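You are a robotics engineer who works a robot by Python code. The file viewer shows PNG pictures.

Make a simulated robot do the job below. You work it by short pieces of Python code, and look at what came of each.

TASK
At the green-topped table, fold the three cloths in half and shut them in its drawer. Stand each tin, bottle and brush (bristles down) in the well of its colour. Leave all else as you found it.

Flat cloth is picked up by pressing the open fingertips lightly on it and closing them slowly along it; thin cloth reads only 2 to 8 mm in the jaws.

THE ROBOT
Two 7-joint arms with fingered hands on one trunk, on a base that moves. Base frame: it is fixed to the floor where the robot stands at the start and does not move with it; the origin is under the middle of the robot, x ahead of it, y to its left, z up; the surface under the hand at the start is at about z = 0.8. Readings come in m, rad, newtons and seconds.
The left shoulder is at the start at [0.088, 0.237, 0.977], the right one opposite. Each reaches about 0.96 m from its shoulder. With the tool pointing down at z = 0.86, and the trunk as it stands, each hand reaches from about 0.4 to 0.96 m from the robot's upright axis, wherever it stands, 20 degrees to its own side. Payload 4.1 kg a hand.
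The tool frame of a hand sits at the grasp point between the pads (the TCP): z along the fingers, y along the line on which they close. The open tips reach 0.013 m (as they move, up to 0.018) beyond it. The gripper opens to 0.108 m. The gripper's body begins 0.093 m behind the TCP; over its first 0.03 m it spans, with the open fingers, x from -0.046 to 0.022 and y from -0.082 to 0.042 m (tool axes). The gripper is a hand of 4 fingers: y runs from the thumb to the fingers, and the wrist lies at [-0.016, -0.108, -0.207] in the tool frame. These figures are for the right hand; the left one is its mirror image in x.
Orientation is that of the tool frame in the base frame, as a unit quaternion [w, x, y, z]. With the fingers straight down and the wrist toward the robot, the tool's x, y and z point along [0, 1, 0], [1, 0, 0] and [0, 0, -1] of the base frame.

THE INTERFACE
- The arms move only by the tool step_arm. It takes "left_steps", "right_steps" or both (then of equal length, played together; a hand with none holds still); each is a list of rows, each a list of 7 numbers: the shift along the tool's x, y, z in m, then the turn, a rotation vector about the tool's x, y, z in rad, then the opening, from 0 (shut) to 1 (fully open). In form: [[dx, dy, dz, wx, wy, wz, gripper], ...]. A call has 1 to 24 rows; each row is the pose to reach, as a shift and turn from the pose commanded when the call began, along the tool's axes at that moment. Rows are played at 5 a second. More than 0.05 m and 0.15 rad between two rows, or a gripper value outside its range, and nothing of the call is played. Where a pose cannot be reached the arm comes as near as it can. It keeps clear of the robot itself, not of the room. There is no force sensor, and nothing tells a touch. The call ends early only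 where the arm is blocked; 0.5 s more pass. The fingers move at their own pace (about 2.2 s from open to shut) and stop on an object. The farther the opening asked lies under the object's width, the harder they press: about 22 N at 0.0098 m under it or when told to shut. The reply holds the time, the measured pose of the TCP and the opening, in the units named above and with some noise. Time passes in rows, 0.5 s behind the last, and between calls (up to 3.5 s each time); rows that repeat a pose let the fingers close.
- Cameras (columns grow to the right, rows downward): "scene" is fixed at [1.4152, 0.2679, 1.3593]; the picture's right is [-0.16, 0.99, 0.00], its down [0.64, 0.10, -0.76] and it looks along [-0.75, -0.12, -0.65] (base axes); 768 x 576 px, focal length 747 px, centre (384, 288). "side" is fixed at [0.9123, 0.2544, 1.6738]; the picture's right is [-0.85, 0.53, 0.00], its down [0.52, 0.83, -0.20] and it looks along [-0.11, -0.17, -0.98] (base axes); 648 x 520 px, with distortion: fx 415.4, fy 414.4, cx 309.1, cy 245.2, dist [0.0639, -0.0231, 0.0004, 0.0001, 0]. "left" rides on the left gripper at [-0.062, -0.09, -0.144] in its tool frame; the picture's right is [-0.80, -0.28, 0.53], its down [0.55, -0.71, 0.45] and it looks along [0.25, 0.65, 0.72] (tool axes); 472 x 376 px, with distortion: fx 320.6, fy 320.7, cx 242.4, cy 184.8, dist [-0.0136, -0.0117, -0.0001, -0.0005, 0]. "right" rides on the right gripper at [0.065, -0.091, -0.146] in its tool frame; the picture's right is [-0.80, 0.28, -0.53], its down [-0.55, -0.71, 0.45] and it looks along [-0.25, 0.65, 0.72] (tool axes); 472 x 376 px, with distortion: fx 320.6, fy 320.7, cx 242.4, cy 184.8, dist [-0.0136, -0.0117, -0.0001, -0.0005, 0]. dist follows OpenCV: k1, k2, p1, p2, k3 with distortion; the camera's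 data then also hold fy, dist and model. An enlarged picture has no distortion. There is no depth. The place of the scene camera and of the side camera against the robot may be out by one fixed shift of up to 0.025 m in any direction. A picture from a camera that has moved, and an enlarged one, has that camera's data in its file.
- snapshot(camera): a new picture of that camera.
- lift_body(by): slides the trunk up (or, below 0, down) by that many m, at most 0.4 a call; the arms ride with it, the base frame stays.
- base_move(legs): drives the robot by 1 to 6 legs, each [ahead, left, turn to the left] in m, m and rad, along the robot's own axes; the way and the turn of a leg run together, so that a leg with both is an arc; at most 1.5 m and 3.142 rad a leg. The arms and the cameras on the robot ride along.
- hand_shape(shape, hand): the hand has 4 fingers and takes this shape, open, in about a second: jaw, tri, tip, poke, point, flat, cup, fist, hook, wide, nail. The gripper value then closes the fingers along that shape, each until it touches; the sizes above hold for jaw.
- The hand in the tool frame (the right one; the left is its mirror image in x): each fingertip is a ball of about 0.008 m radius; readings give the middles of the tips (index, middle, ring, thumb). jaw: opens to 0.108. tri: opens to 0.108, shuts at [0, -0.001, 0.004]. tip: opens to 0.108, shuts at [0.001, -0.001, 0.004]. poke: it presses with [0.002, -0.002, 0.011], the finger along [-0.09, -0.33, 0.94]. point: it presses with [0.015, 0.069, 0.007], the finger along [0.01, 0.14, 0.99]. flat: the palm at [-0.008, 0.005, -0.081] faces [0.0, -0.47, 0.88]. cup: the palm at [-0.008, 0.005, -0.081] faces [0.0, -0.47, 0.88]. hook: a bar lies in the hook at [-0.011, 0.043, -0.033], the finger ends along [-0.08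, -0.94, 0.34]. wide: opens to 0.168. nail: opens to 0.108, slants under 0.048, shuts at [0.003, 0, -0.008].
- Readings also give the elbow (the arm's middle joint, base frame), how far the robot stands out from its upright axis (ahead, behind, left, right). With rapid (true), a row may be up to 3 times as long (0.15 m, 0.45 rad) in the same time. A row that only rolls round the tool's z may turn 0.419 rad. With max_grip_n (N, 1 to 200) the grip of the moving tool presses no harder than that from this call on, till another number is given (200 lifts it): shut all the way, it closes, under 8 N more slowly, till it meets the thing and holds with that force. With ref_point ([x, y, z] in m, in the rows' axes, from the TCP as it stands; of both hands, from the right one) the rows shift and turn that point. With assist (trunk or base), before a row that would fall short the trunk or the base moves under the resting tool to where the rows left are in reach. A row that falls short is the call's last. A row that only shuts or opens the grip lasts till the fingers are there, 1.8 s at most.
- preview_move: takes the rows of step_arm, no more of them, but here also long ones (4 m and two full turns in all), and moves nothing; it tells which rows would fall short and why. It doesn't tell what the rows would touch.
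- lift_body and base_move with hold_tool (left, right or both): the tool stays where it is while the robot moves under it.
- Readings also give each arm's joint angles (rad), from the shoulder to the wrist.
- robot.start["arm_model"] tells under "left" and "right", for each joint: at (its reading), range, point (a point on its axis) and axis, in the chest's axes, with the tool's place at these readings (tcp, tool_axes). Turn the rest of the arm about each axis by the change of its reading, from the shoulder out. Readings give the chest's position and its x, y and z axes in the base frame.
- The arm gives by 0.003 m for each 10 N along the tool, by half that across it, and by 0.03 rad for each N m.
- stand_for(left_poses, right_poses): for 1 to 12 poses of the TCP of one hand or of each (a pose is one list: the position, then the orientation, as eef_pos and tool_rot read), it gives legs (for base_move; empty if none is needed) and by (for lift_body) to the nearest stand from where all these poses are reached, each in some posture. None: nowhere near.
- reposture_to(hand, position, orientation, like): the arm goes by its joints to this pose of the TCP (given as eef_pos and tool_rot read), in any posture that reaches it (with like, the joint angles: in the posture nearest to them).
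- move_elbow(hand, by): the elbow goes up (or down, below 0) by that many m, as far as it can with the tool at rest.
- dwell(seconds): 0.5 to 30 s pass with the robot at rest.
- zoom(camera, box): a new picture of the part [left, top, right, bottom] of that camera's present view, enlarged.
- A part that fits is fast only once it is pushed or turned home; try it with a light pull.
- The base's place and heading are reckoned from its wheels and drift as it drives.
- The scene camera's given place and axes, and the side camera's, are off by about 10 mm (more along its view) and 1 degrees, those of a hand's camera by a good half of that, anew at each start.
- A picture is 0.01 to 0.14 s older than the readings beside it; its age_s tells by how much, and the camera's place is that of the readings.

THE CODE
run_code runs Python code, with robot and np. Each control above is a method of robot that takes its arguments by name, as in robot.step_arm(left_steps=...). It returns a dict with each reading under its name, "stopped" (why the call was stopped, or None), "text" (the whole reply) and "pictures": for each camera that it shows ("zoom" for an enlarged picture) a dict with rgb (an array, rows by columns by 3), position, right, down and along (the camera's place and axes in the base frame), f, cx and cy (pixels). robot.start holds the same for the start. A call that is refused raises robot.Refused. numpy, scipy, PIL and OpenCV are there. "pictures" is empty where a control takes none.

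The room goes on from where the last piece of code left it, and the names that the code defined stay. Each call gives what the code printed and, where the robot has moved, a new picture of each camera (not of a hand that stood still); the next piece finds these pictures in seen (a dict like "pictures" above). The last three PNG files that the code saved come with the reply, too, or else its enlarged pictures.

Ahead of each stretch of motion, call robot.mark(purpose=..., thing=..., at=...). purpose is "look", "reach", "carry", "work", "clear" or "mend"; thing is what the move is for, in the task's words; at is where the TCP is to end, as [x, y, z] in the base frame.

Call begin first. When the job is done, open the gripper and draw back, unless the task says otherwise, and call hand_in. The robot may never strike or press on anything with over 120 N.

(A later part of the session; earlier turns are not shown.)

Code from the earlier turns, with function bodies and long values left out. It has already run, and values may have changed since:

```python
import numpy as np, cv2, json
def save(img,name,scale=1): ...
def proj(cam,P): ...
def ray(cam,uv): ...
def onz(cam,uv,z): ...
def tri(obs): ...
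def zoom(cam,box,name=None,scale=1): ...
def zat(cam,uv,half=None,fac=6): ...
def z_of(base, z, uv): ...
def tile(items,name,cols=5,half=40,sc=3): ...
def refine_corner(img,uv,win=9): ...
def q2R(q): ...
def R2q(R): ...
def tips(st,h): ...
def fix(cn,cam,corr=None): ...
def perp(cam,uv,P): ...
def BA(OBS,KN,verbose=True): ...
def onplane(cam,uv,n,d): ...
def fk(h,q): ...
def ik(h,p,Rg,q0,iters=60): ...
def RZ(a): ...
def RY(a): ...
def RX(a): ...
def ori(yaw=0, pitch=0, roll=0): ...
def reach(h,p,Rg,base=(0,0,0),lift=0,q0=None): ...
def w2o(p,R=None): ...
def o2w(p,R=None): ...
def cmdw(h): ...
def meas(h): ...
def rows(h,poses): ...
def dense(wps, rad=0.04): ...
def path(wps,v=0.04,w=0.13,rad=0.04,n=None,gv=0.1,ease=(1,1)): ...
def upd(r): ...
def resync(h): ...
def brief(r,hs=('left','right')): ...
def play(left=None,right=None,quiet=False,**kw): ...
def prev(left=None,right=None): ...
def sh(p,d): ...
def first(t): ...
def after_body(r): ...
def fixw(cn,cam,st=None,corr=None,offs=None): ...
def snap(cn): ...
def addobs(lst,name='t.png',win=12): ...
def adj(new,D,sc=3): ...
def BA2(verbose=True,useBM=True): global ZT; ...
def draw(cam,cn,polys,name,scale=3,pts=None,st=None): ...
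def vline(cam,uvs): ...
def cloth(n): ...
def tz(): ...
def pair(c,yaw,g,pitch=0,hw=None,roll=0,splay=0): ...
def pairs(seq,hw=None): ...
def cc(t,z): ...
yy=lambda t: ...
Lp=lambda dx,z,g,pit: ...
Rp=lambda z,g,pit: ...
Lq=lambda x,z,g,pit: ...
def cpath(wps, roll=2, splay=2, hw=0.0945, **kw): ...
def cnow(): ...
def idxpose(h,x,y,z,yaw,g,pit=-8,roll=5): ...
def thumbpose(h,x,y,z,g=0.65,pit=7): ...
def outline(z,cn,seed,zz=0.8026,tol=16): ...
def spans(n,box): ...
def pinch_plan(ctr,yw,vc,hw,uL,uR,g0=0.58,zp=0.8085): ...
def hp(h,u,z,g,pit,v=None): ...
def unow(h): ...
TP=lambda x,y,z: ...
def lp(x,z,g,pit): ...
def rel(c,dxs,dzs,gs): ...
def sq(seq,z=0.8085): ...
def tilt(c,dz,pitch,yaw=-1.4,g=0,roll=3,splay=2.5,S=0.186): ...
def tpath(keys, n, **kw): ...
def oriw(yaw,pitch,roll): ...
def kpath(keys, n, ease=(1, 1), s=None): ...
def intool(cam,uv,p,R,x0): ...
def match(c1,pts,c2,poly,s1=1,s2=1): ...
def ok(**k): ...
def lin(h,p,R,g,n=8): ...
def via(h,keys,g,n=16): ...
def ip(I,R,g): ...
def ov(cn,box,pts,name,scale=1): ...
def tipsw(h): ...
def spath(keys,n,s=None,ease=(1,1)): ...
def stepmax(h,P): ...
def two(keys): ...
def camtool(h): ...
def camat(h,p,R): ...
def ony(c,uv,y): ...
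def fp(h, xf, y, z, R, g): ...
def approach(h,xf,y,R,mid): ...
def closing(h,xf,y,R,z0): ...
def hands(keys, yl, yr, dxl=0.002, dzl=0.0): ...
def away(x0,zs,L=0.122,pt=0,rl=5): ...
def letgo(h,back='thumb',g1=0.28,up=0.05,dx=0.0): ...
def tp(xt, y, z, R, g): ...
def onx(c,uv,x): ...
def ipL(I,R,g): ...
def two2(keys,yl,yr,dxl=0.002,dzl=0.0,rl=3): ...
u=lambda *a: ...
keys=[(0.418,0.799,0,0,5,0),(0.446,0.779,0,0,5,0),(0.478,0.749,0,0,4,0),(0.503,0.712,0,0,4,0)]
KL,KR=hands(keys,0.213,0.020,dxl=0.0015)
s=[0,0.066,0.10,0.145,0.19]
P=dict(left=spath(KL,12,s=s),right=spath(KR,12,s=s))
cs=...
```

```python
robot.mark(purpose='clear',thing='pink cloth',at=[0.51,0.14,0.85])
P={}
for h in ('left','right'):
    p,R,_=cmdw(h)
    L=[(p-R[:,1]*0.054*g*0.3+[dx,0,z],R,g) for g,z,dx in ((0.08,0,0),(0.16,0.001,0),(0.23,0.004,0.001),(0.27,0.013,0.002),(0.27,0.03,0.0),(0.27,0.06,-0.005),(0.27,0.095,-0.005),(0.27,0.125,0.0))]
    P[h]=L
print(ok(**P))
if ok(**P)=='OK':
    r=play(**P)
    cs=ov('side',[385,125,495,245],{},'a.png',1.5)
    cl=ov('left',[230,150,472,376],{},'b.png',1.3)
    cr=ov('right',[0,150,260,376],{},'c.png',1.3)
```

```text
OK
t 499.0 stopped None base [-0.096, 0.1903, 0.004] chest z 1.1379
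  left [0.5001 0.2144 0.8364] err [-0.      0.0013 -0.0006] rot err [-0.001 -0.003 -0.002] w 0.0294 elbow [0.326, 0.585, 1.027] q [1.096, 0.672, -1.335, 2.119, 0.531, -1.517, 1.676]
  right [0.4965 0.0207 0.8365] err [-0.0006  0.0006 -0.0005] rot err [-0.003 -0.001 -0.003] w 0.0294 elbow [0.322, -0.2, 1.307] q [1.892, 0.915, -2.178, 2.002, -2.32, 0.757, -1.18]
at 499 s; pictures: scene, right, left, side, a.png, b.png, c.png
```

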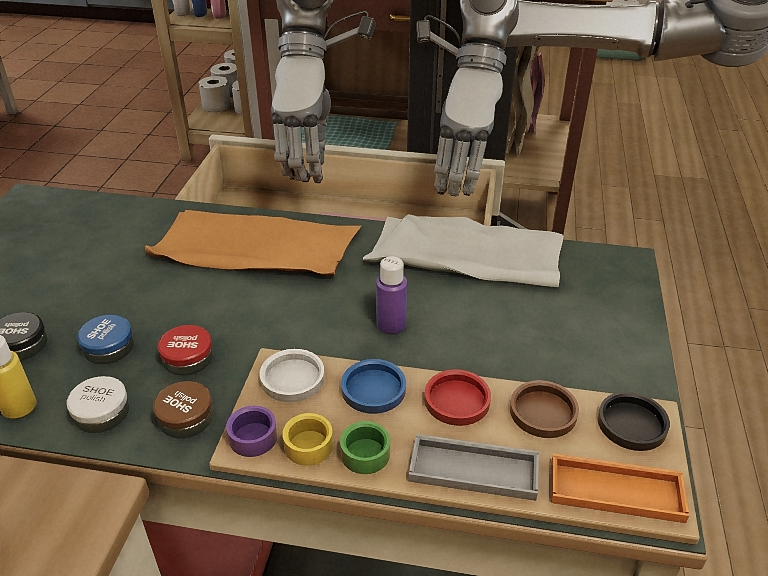

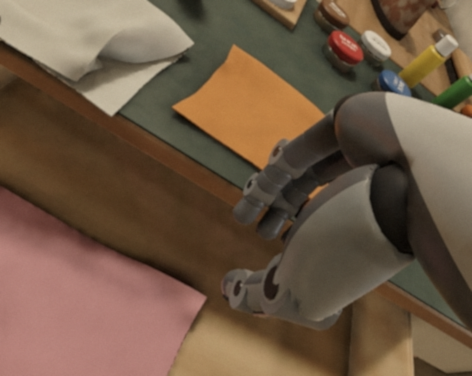

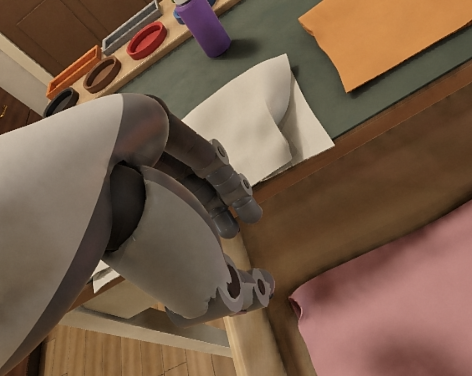

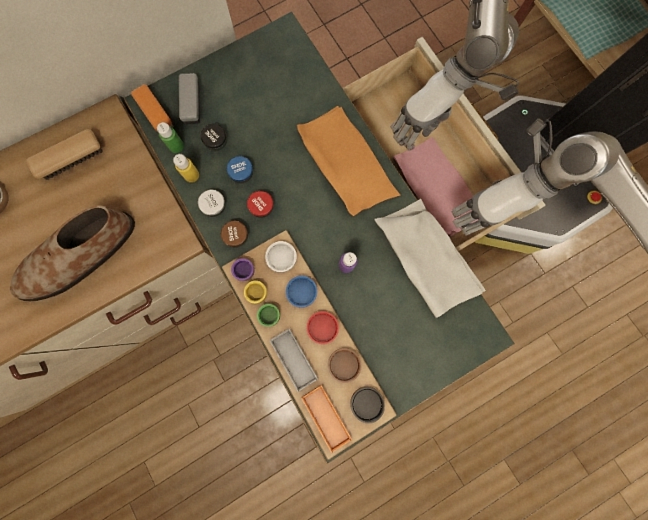

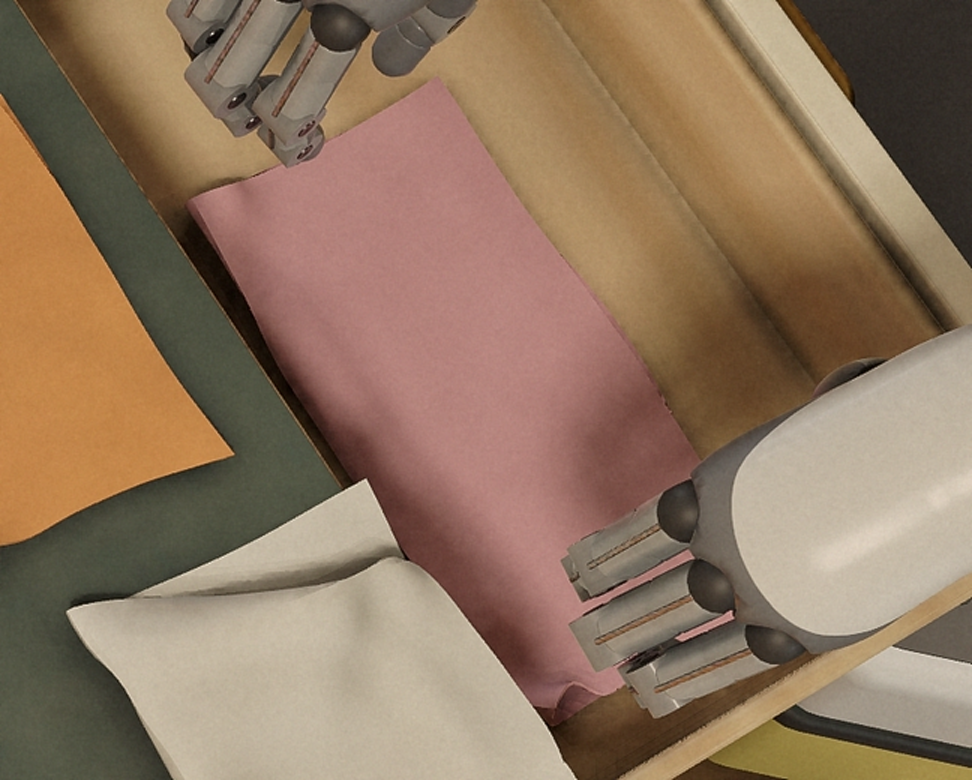

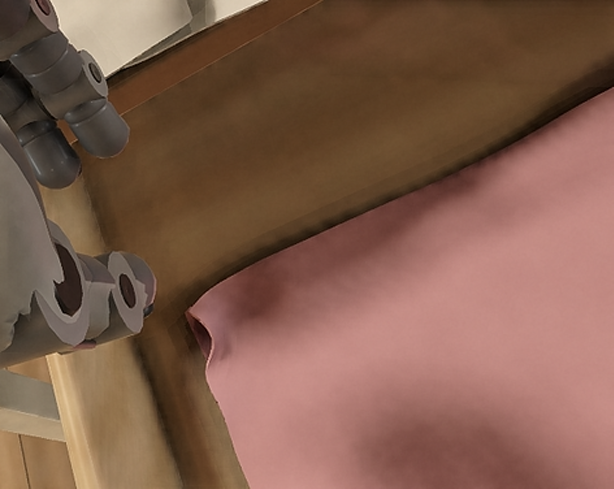

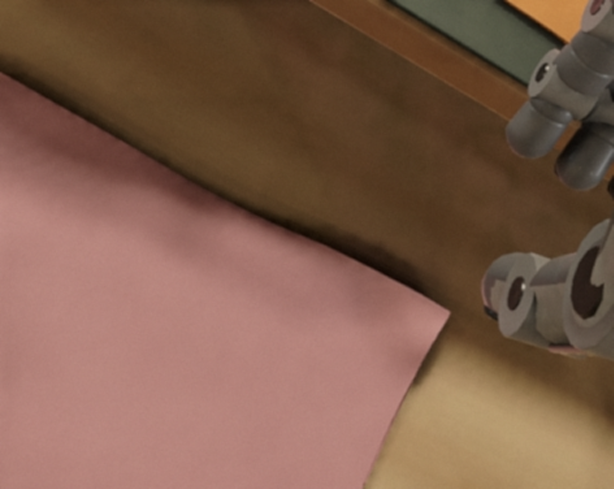

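```python
S=1.5
for n,q,z in (('hem R',(440,76),0.689),('hem m',(660,390),0.689),('fold R',(186,203),0.693),('fold m',(320,430),0.693),('fold L',(553,725),0.69)):
    print(n,onz(cs,u(*q),z))
cs=ov('side',[360,190,500,325],{},'a.png',1.5)
cc=ov('scene',[350,195,580,300],{},'b.png',1.3)
cr=ov('right',[0,0,220,130],{},'c.png',1.5)
```

```text
hem R [[0.3906 0.0004 0.689 ]]
hem m [[0.3943 0.1529 0.689 ]]
fold R [[ 0.5081 -0.0076  0.693 ]]
fold m [[0.5168 0.097  0.693 ]]
fold L [[0.5077 0.2392 0.69  ]]
at 499 s; pictures: a.png, b.png, c.png
```

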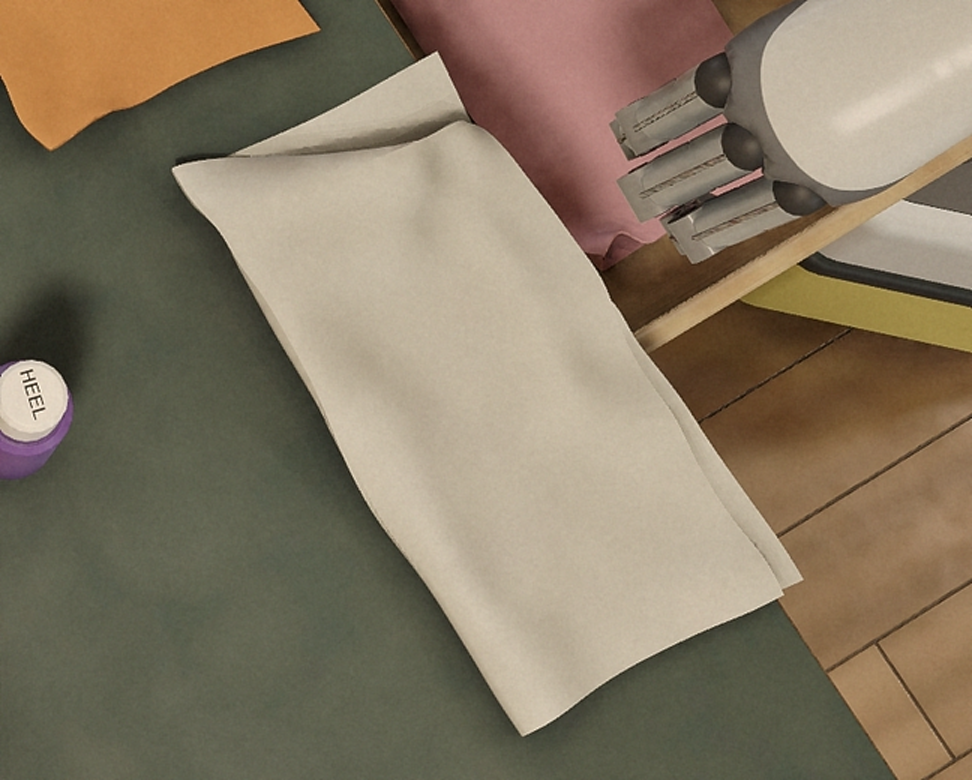

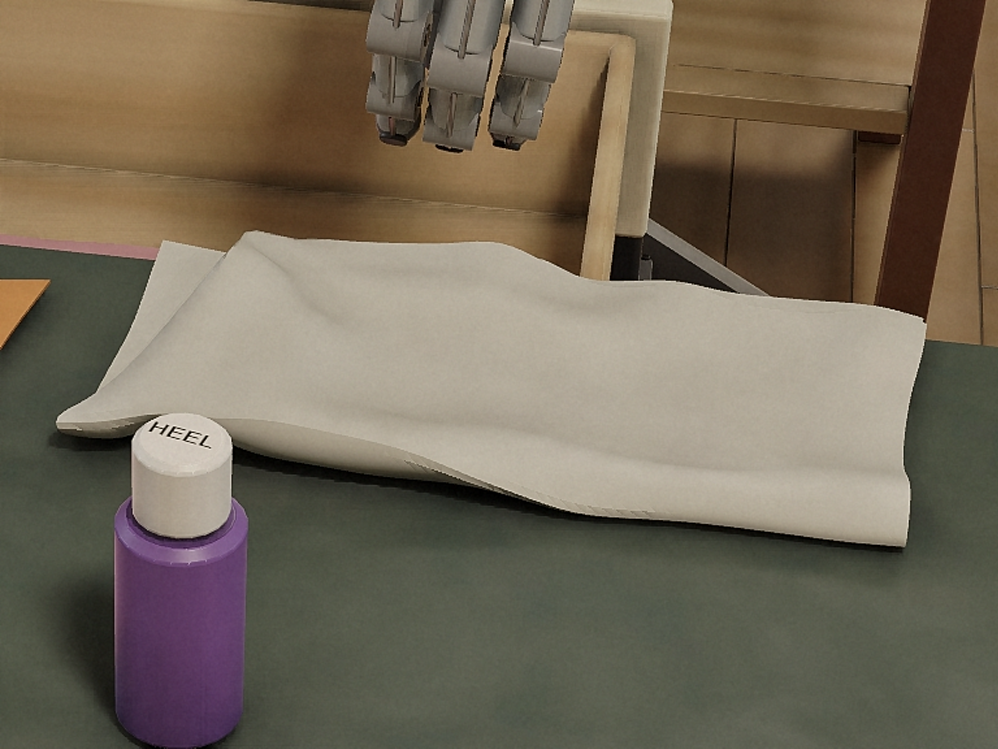

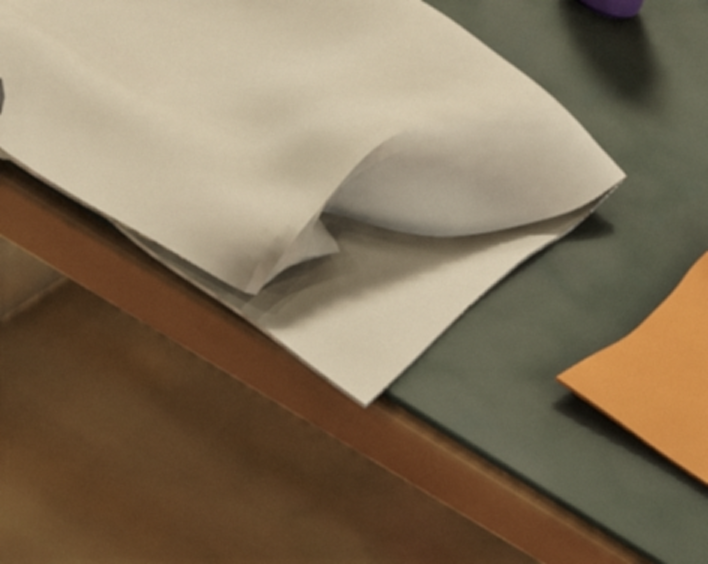

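```python
us=lambda *a:(np.array(a)+0.5)/1.5-0.5
uc=lambda *a:(np.array(a)+0.5)/1.3-0.5
print('fold R end',tri([(cs,us(173,169)),(cc,uc(57,424)),(cr,us(625,177))]))
print('fold L end',tri([(cs,us(523,736)),(cc,uc(906,544))]))
for q in ((195,200),(218,230),(250,295),(325,420),(370,505),(420,575),(480,670),(500,700)):
    print(q,onz(cs,us(*q),0.808))
print('hem',onz(cs,us(438,51),0.802),onz(cs,us(803,580),0.802),onz(cs,us(783,596),0.806))
print('ridge',tri([(cs,us(465,121)),(cc,uc(252,232))]))
```

```text
fold R end (array([0.6728, 0.1223, 0.8133]), [0.0005947256528176706, 0.0003793717166108819, 0.0008156274067087718])
fold L end (array([0.6806, 0.366 , 0.8052]), [0.00014661124187228663, 0.0001466112418723234])
(195, 200) [[0.6706 0.1365 0.808 ]]
(218, 230) [[0.6697 0.1508 0.808 ]]
(250, 295) [[0.6736 0.1781 0.808 ]]
(325, 420) [[0.6766 0.2322 0.808 ]]
(370, 505) [[0.6805 0.2672 0.808 ]]
(420, 575) [[0.6796 0.2982 0.808 ]]
(480, 670) [[0.6809 0.3381 0.808 ]]
(500, 700) [[0.681  0.3508 0.808 ]]
hem [[0.5564 0.1362 0.802 ]] [[0.5592 0.3748 0.802 ]] [[0.5706 0.3751 0.806 ]]
ridge (array([0.5695, 0.166 , 0.8166]), [4.94755474645113e-05, 4.947554746448787e-05])
at 499 s; pictures: none, as the robot has not moved
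```

```python
RH={'left':oriw(-2,2,-3),'right':oriw(-2,2,3)}
XF={'left':0.692,'right':0.683};YY={'left':0.341,'right':0.149};ZP=0.8135
P={}
for h in XF:
    p0,R0,g0=cmdw(h)
    e=fp(h,XF[h],YY[h],ZP,RH[h],0.27)
    m=(p0+e[0])/2;m[2]=0.866
    K=[(p0,R0,g0),(m,RH[h],0.27),(e[0]+[-0.008,-0.006,0.03],RH[h],0.27),e]
    P[h]=spath(K,10,s=[0,1.3,2.6,3.4])
    print(h,e[0],stepmax(h,P[h]))
print(prev(**P)[:600])
```

```text
left [0.6694 0.3418 0.8127] (np.float64(0.036), 0.015)
right [0.6604 0.1498 0.8127] (np.float64(0.035), 0.015)
every row is in reach
left fingertips at the last pose, as now bent (base frame): [[0.69, 0.338, 0.81], [0.691, 0.356, 0.809], [0.692, 0.375, 0.812], [0.645, 0.35, 0.808]]
right fingertips at the last pose, as now bent (base frame): [[0.683, 0.162, 0.81], [0.682, 0.144, 0.809], [0.683, 0.127, 0.812], [0.637, 0.155, 0.809]]
at 499 s; pictures: scene, side
```

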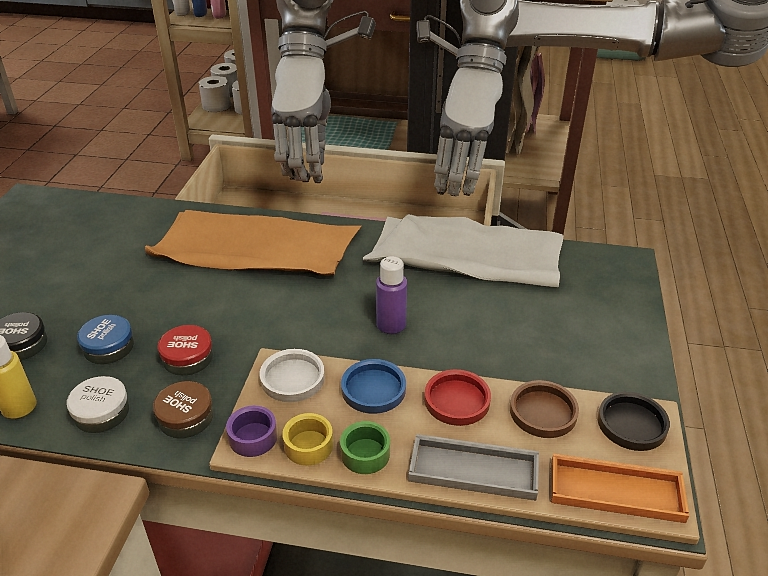

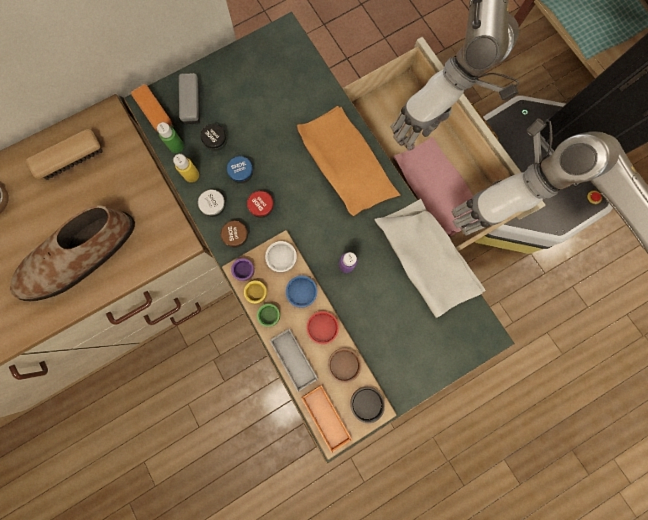

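```python
robot.mark(purpose='reach',thing='white cloth',at=[0.679,0.245,0.813])
for h in XF: P[h]+=[P[h][-1]]
r=play(**P)
print(tipsw('left'));print(tipsw('right'))
cl=ov('left',[170,150,400,376],{},'b.png',1.2)
cr=ov('right',[70,150,300,376],{},'c.png',1.2)
```

```text
t 501.6 stopped None base [-0.096, 0.1903, 0.004] chest z 1.1392
  left [0.6693 0.3446 0.8153] err [-0.0001  0.0028  0.0025] rot err [-0.001 -0.004  0.003] w 0.0301 elbow [0.312, 0.623, 1.048] q [1.093, 0.787, -1.271, 1.634, 0.658, -1.047, 1.269]
  right [0.6605 0.1516 0.8149] err [0.     0.0018 0.0021] rot err [-0.004  0.    -0.002] w 0.0304 elbow [0.38, -0.059, 1.239] q [1.782, 0.487, -2.126, 1.237, -1.84, 0.611, -1.623]
[[0.6906 0.3345 0.8126]
 [0.6915 0.3523 0.8119]
 [0.6931 0.3706 0.8151]
 [0.6479 0.3466 0.8114]]
[[0.683  0.159  0.8123]
 [0.6826 0.1418 0.81  ]
 [0.6828 0.1238 0.814 ]
 [0.6379 0.1523 0.811 ]]
at 502 s; pictures: scene, right, left, side, b.png, c.png
```

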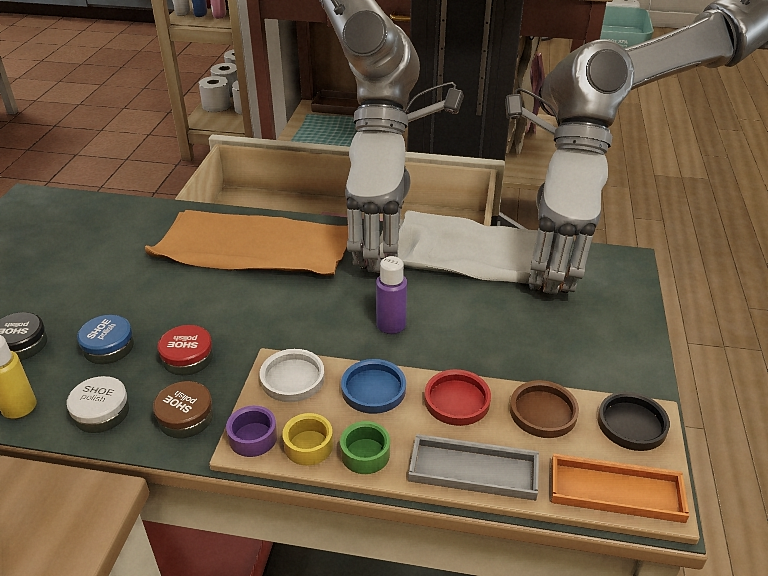

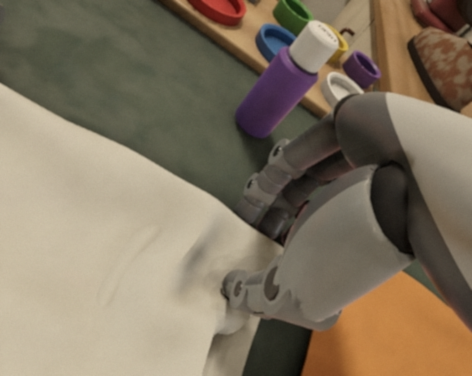

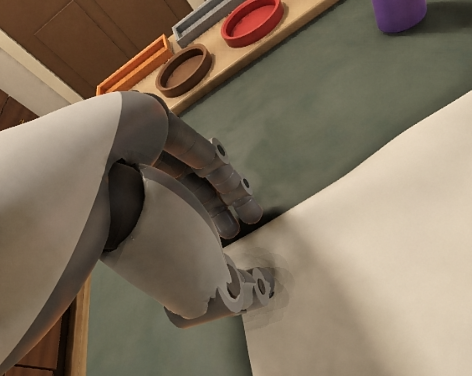

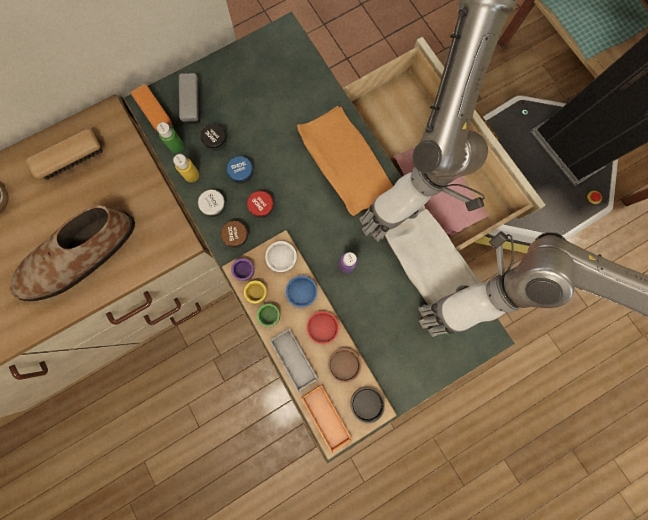

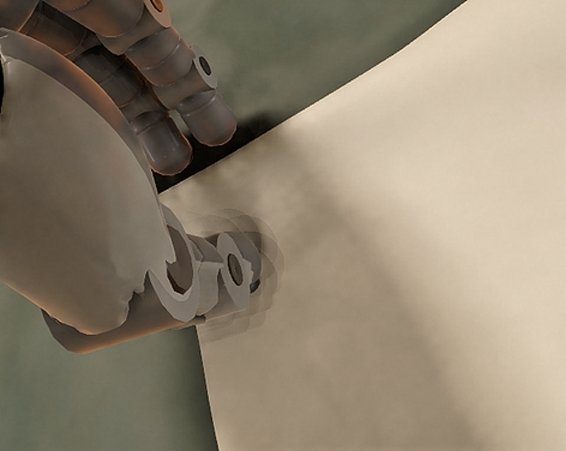

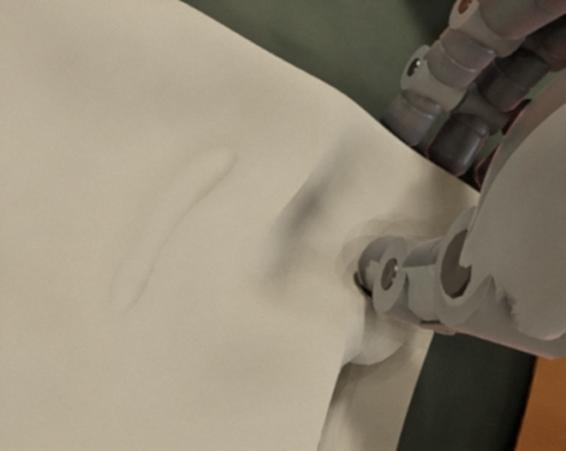

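```python
robot.mark(purpose='reach',thing='white cloth',at=[0.679,0.245,0.812])
PL=[fp('left',XF['left']-0.002*(1-g/0.27),YY['left']-0.001,ZP-0.0018,RH['left'],g) for g in (0.26,0.23,0.20,0.17,0.13,0.09,0.05,0.02,0,0)]
PR=[fp('right',XF['right']-dx,YY['right']-dy,ZP+dz,RH['right'],g) for g,dz,dx,dy in ((0.26,0.005,0,0.001),(0.21,0.007,0,0.003),(0.16,0.005,0,0.004),(0.15,-0.0005,0,0.004),(0.13,-0.0018,0,0.004),(0.09,-0.0018,0.001,0.004),(0.05,-0.0018,0.002,0.004),(0.02,-0.0018,0.002,0.004),(0,-0.0018,0.002,0.004),(0,-0.0018,0.002,0.004))]
r=play(left=PL,right=PR)
print(tipsw('left'));print(tipsw('right'))
cl=ov('left',[170,150,400,376],{},'b.png',1.2)
cr=ov('right',[70,150,300,376],{},'c.png',1.2)
```

```text
t 504.1 stopped None base [-0.096, 0.1903, 0.004] chest z 1.1385
  left [0.682  0.3423 0.816 ] err [0.     0.002  0.0045] rot err [-0.001  0.002 -0.   ] w 0.007 elbow [0.32, 0.614, 1.054] q [1.122, 0.768, -1.288, 1.576, 0.693, -1.021, 1.248]
  right [0.6727 0.1477 0.8145] err [-0.0004  0.0024  0.003 ] rot err [-0.001 -0.002 -0.001] w 0.0058 elbow [0.382, -0.062, 1.23] q [1.761, 0.489, -2.114, 1.185, -1.801, 0.597, -1.695]
[[0.6857 0.3322 0.8114]
 [0.684  0.3519 0.8108]
 [0.6827 0.3693 0.8137]
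 [0.6531 0.3452 0.8114]]
[[0.6798 0.1568 0.8105]
 [0.6763 0.1376 0.8107]
 [0.6727 0.1211 0.8123]
 [0.6567 0.1493 0.8109]]
at 505 s; pictures: scene, right, left, side, b.png, c.png
```

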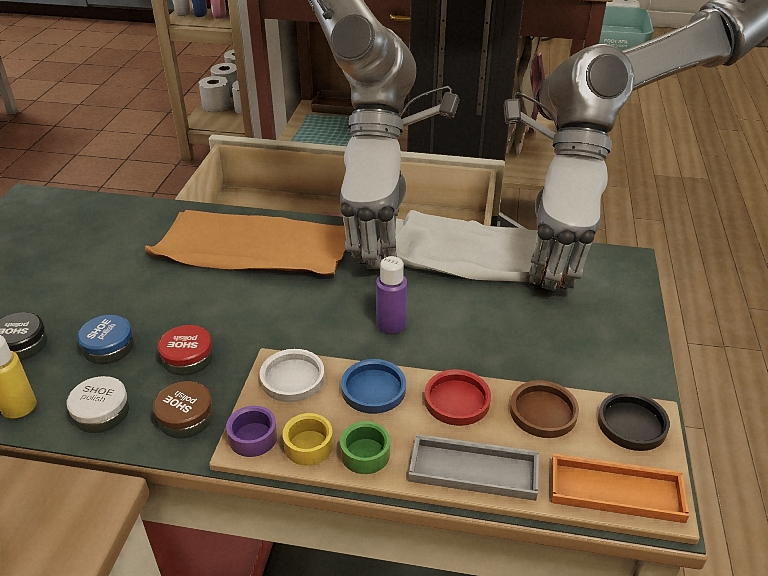

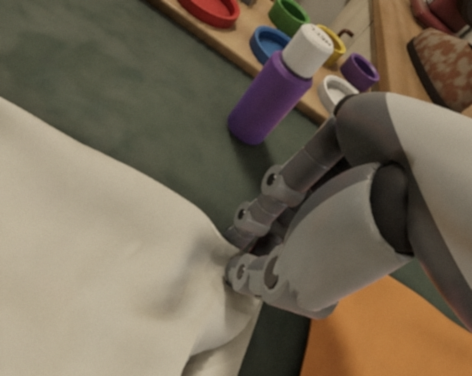

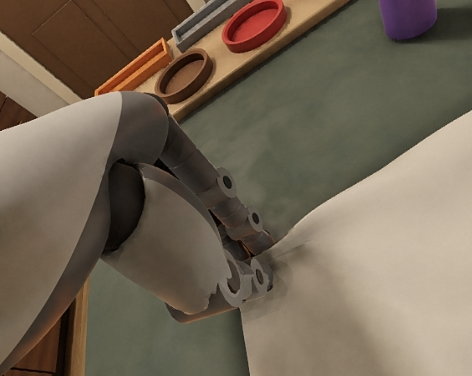

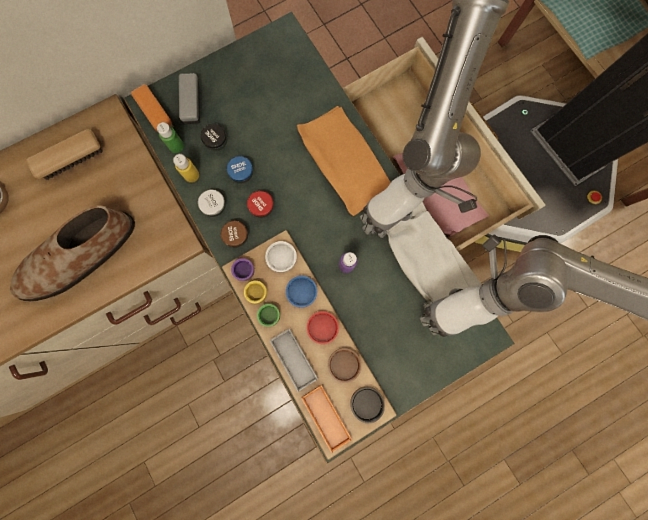

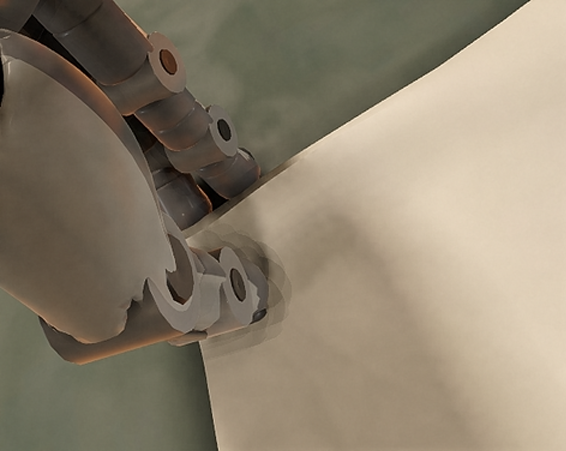

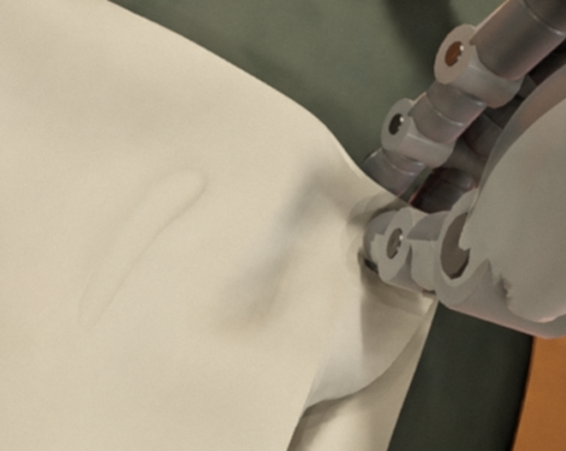

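```python
P={}
for h in XF:
    p,R,_=cmdw(h)
    P[h]=[(p+[0,0,dz],R,0) for dz in (0.001,0.002,0.003,0.0035)]
r=play(**P)
print(tipsw('left'));print(tipsw('right'))
cl=ov('left',[170,150,400,376],{},'b.png',1.2)
cr=ov('right',[70,150,300,376],{},'c.png',1.2)
```

```text
t 505.9 stopped None base [-0.096, 0.1903, 0.004] chest z 1.1385
  left [0.6824 0.343  0.8156] err [0.0004 0.0027 0.0006] rot err [-0.002 -0.005 -0.   ] w 0.0 elbow [0.318, 0.616, 1.053] q [1.117, 0.771, -1.286, 1.587, 0.679, -1.021, 1.257]
  right [0.6735 0.1477 0.8155] err [0.0004 0.0024 0.0005] rot err [-0.004 -0.002 -0.002] w 0.0 elbow [0.381, -0.062, 1.232] q [1.766, 0.49, -2.115, 1.192, -1.805, 0.602, -1.689]
[[0.6808 0.3354 0.8125]
 [0.6842 0.3519 0.8103]
 [0.6832 0.37   0.8133]
 [0.6669 0.3432 0.8117]]
[[0.6738 0.157  0.8129]
 [0.6742 0.1395 0.8096]
 [0.6735 0.1211 0.8134]
 [0.6586 0.1486 0.8109]]
at 506 s; pictures: scene, side, b.png, c.png
```

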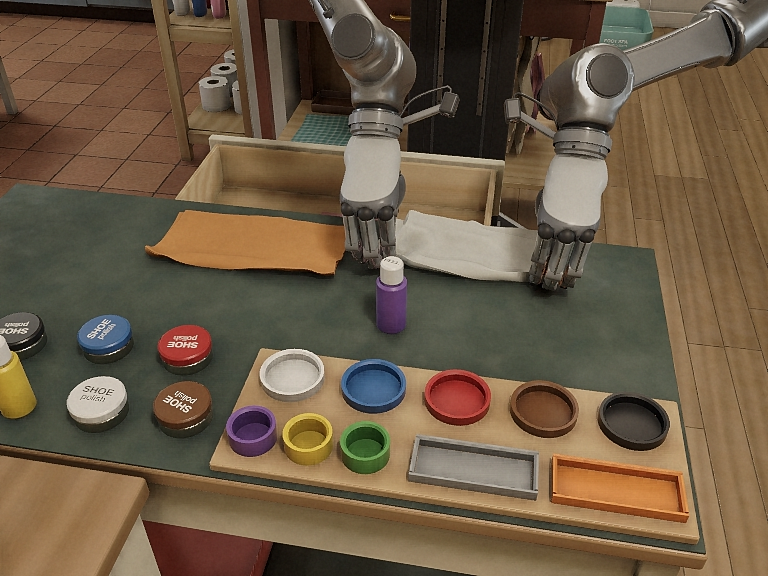

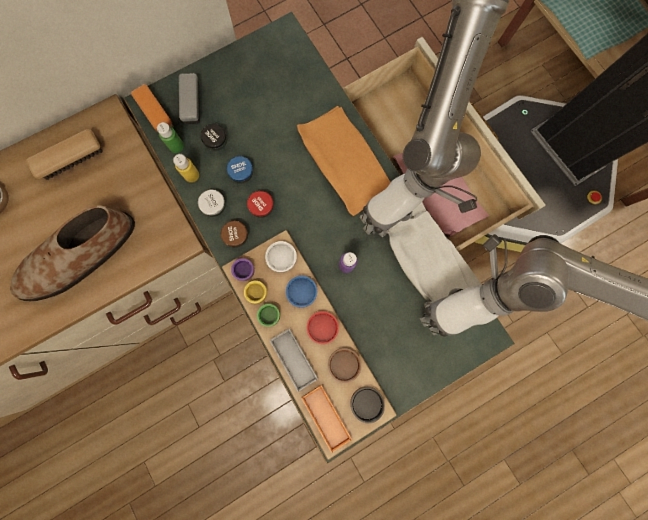

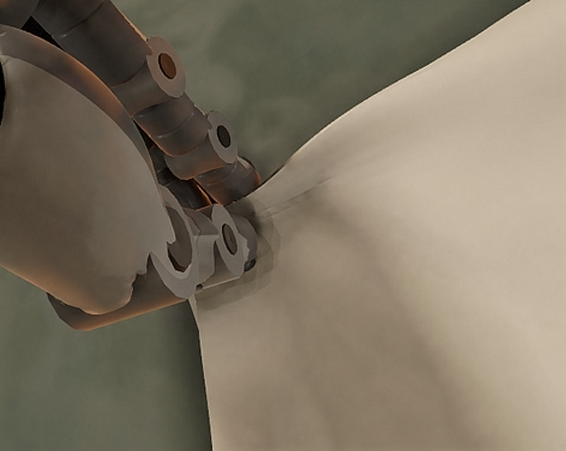

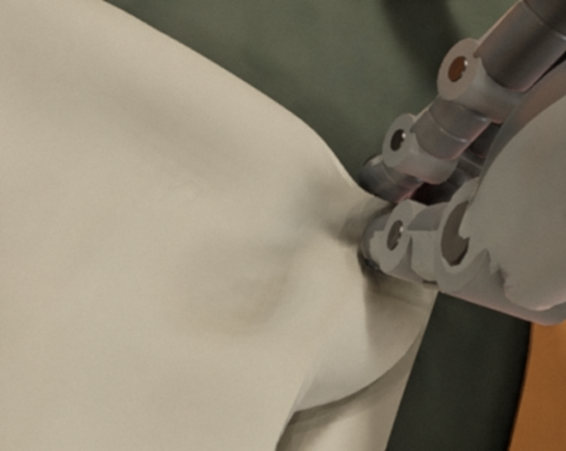

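```python
robot.mark(purpose='carry',thing='white cloth',at=[0.36,-0.04,0.84])
P={}
for h in XF:
    p,R,_=cmdw(h)
    P[h]=[(p+[dx,0,dz],R,0) for dx,dz in ((0,0.005),(-0.002,0.014),(-0.005,0.026),(-0.008,0.036))]
r=play(**P)
```

```text
t 508.6 stopped None base [-0.096, 0.1903, 0.004] chest z 1.1385
  left [0.674  0.3421 0.8506] err [ 0.      0.0018 -0.0004] rot err [-0.002 -0.005  0.003] w 0.0 elbow [0.318, 0.625, 1.07] q [1.148, 0.812, -1.258, 1.665, 0.719, -1.087, 1.257]
  right [0.665  0.1462 0.8508] err [ 0.      0.0009 -0.0002] rot err [-0.002 -0.004 -0.001] w 0.0 elbow [0.374, -0.072, 1.261] q [1.829, 0.539, -2.103, 1.271, -1.785, 0.635, -1.693]
at 509 s; pictures: scene, right, left, side
```

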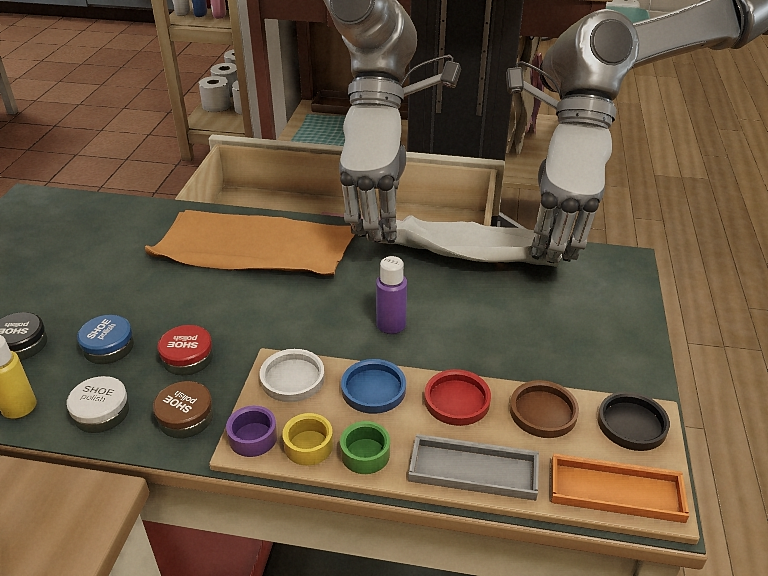

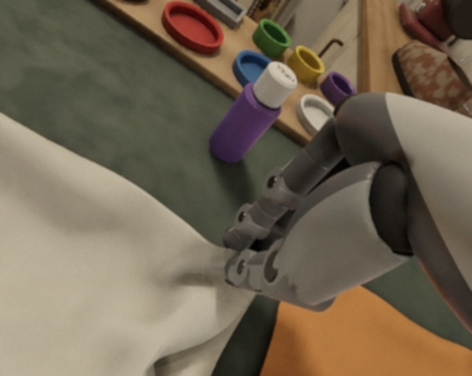

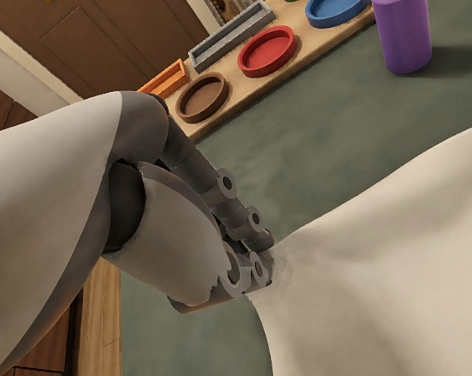

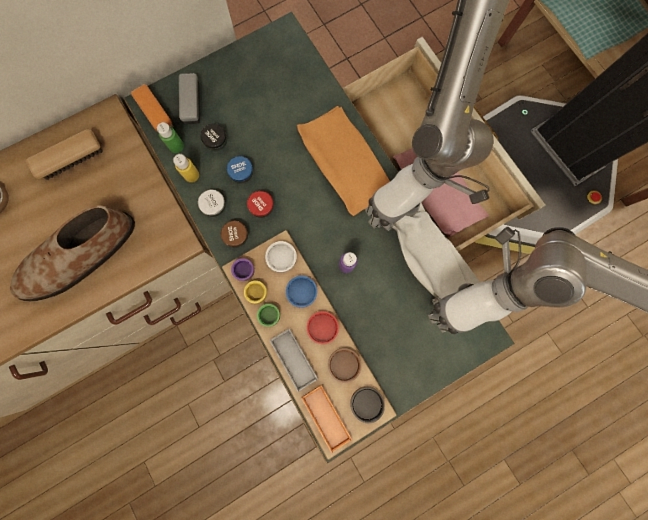

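```python
yl,yr=0.3405,0.1455
dyF=-0.133-yr
keys=[(0.648,0.90,0,1,4,0),(0.61,0.945,-0.005,0,5,0),(0.51,0.94,-0.09,0,5,0),(0.41,0.895,-0.22,0,5,0),(0.365,0.845,dyF,0,4,0)]
KL,KR=hands(keys,yl,yr,dxl=0.002)
s=[0,0.06,0.125,0.25,0.40,0.50]
P=dict(left=spath(KL,20,s=s),right=spath(KR,20,s=s))
print(ok(**P),stepmax('left',P['left']))
if ok(**P)=='OK':
    r=play(**P)
    cl=ov('left',[170,100,472,376],{},'b.png',1.3)
    cr=ov('right',[0,100,300,376],{},'c.png',1.3)
    cs=ov('scene',[170,80,390,230],{},'a.png',1.3)
```

```text
OK (np.float64(0.033), 0.013)
t 517.8 stopped None base [-0.096, 0.1903, 0.004] chest z 1.1384
  left [0.3657 0.0625 0.8446] err [-0.0013  0.0005 -0.0004] rot err [-0.004 -0.003 -0.004] w 0.0 elbow [0.368, 0.422, 1.046] q [1.302, 0.276, -1.534, 2.178, 0.611, -1.801, 2.115]
  right [ 0.3613 -0.133   0.8445] err [-0.0017 -0.     -0.0005] rot err [ 0.001  0.    -0.003] w 0.0 elbow [0.136, -0.384, 1.27] q [1.702, 1.604, -2.094, 2.374, -2.478, 0.775, -1.539]
at 519 s; pictures: scene, right, left, side, b.png, c.png, a.png
```

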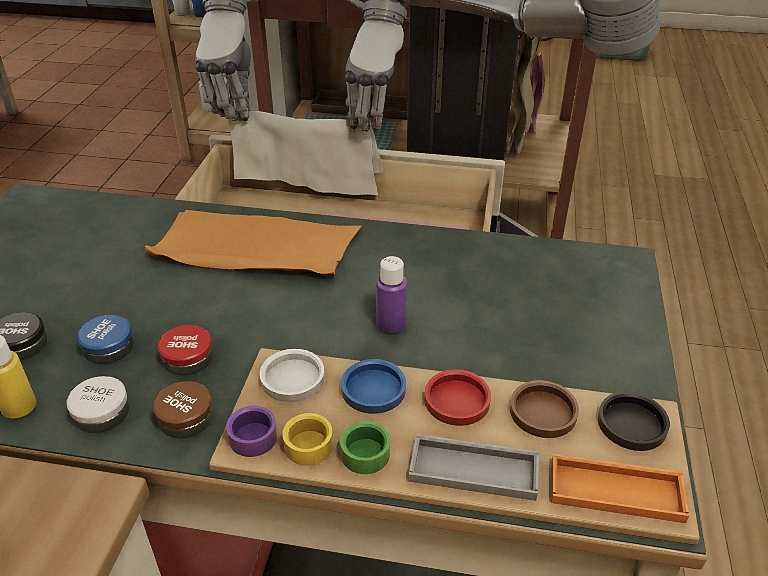

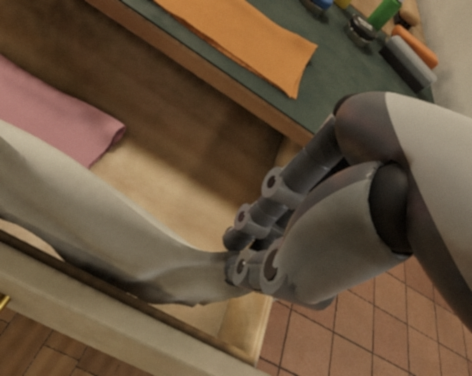

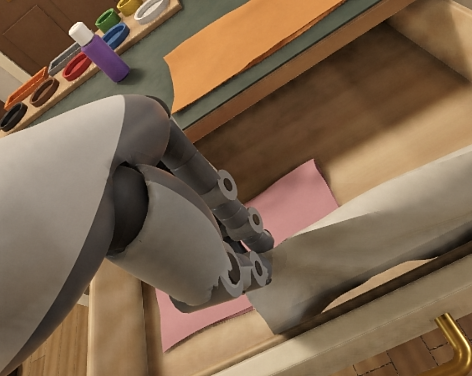

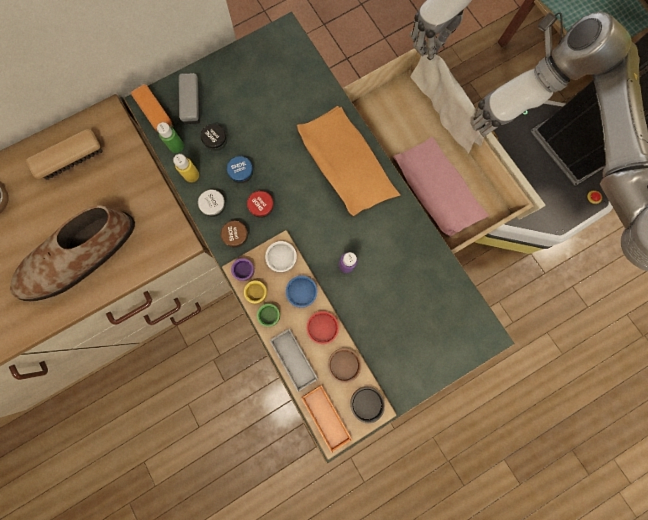

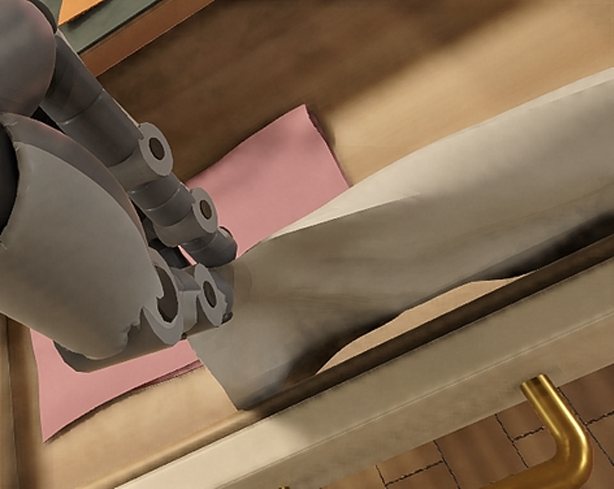

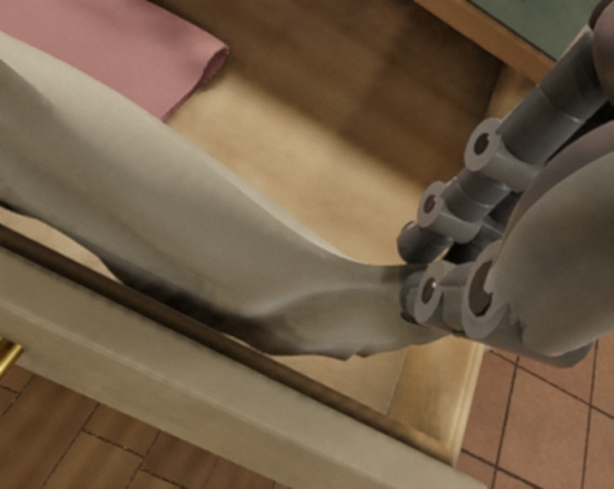

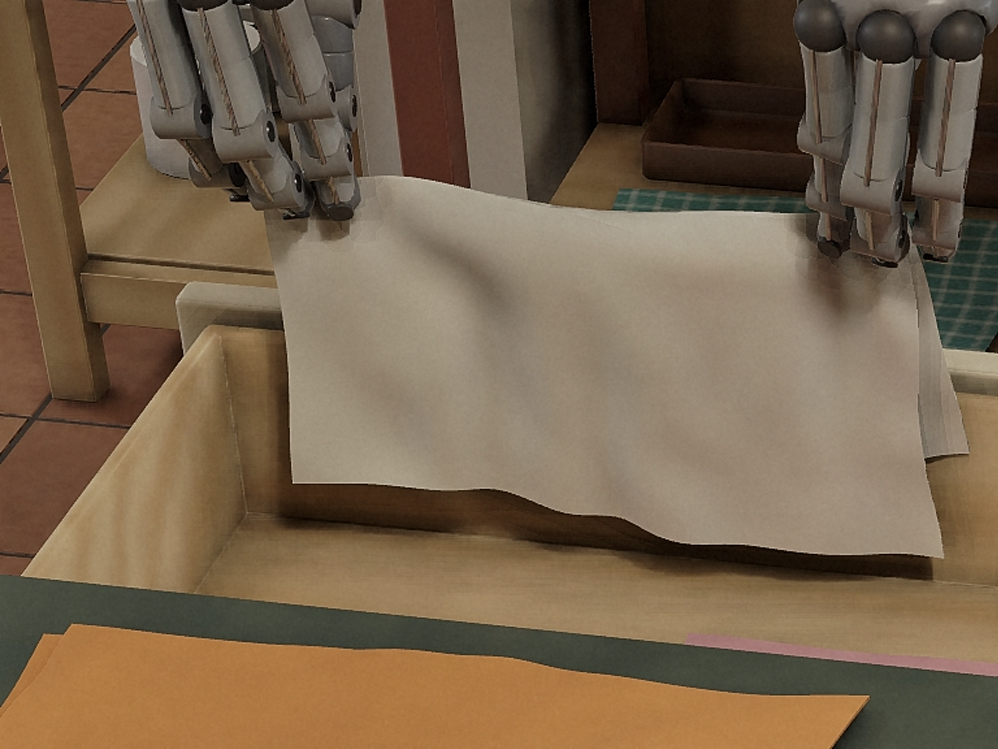

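```python
cc=cs
cs=ov('side',[400,40,510,165],{},'a.png',1.5)
cr=ov('right',[60,200,300,376],{},'c.png',1.5)
cl=ov('left',[220,200,472,376],{},'b.png',1.5)
for n,q in (('R far',(293,483)),('m',(680,543)),('L far',(943,557)),('L near',(969,453))):
    print(n,[onx(cc,uc(*q),x)[0] if onx(cc,uc(*q),x).ndim>1 else onx(cc,uc(*q),x) for x in (0.38,0.36,0.34)])
```

```text
R far [array([ 0.38  , -0.1494,  0.7322]), array([ 0.36  , -0.1574,  0.7197]), array([ 0.34  , -0.1654,  0.7073])]
m [array([ 0.38  , -0.0042,  0.7204]), array([ 0.36  , -0.0094,  0.7078]), array([ 0.34  , -0.0146,  0.6951])]
L far [array([0.38  , 0.0931, 0.7239]), array([0.36  , 0.0898, 0.7113]), array([0.34  , 0.0865, 0.6987])]
L near [array([0.38  , 0.1026, 0.7677]), array([0.36  , 0.0995, 0.756 ]), array([0.34  , 0.0963, 0.7442])]
at 523 s; pictures: a.png, c.png, b.png
```

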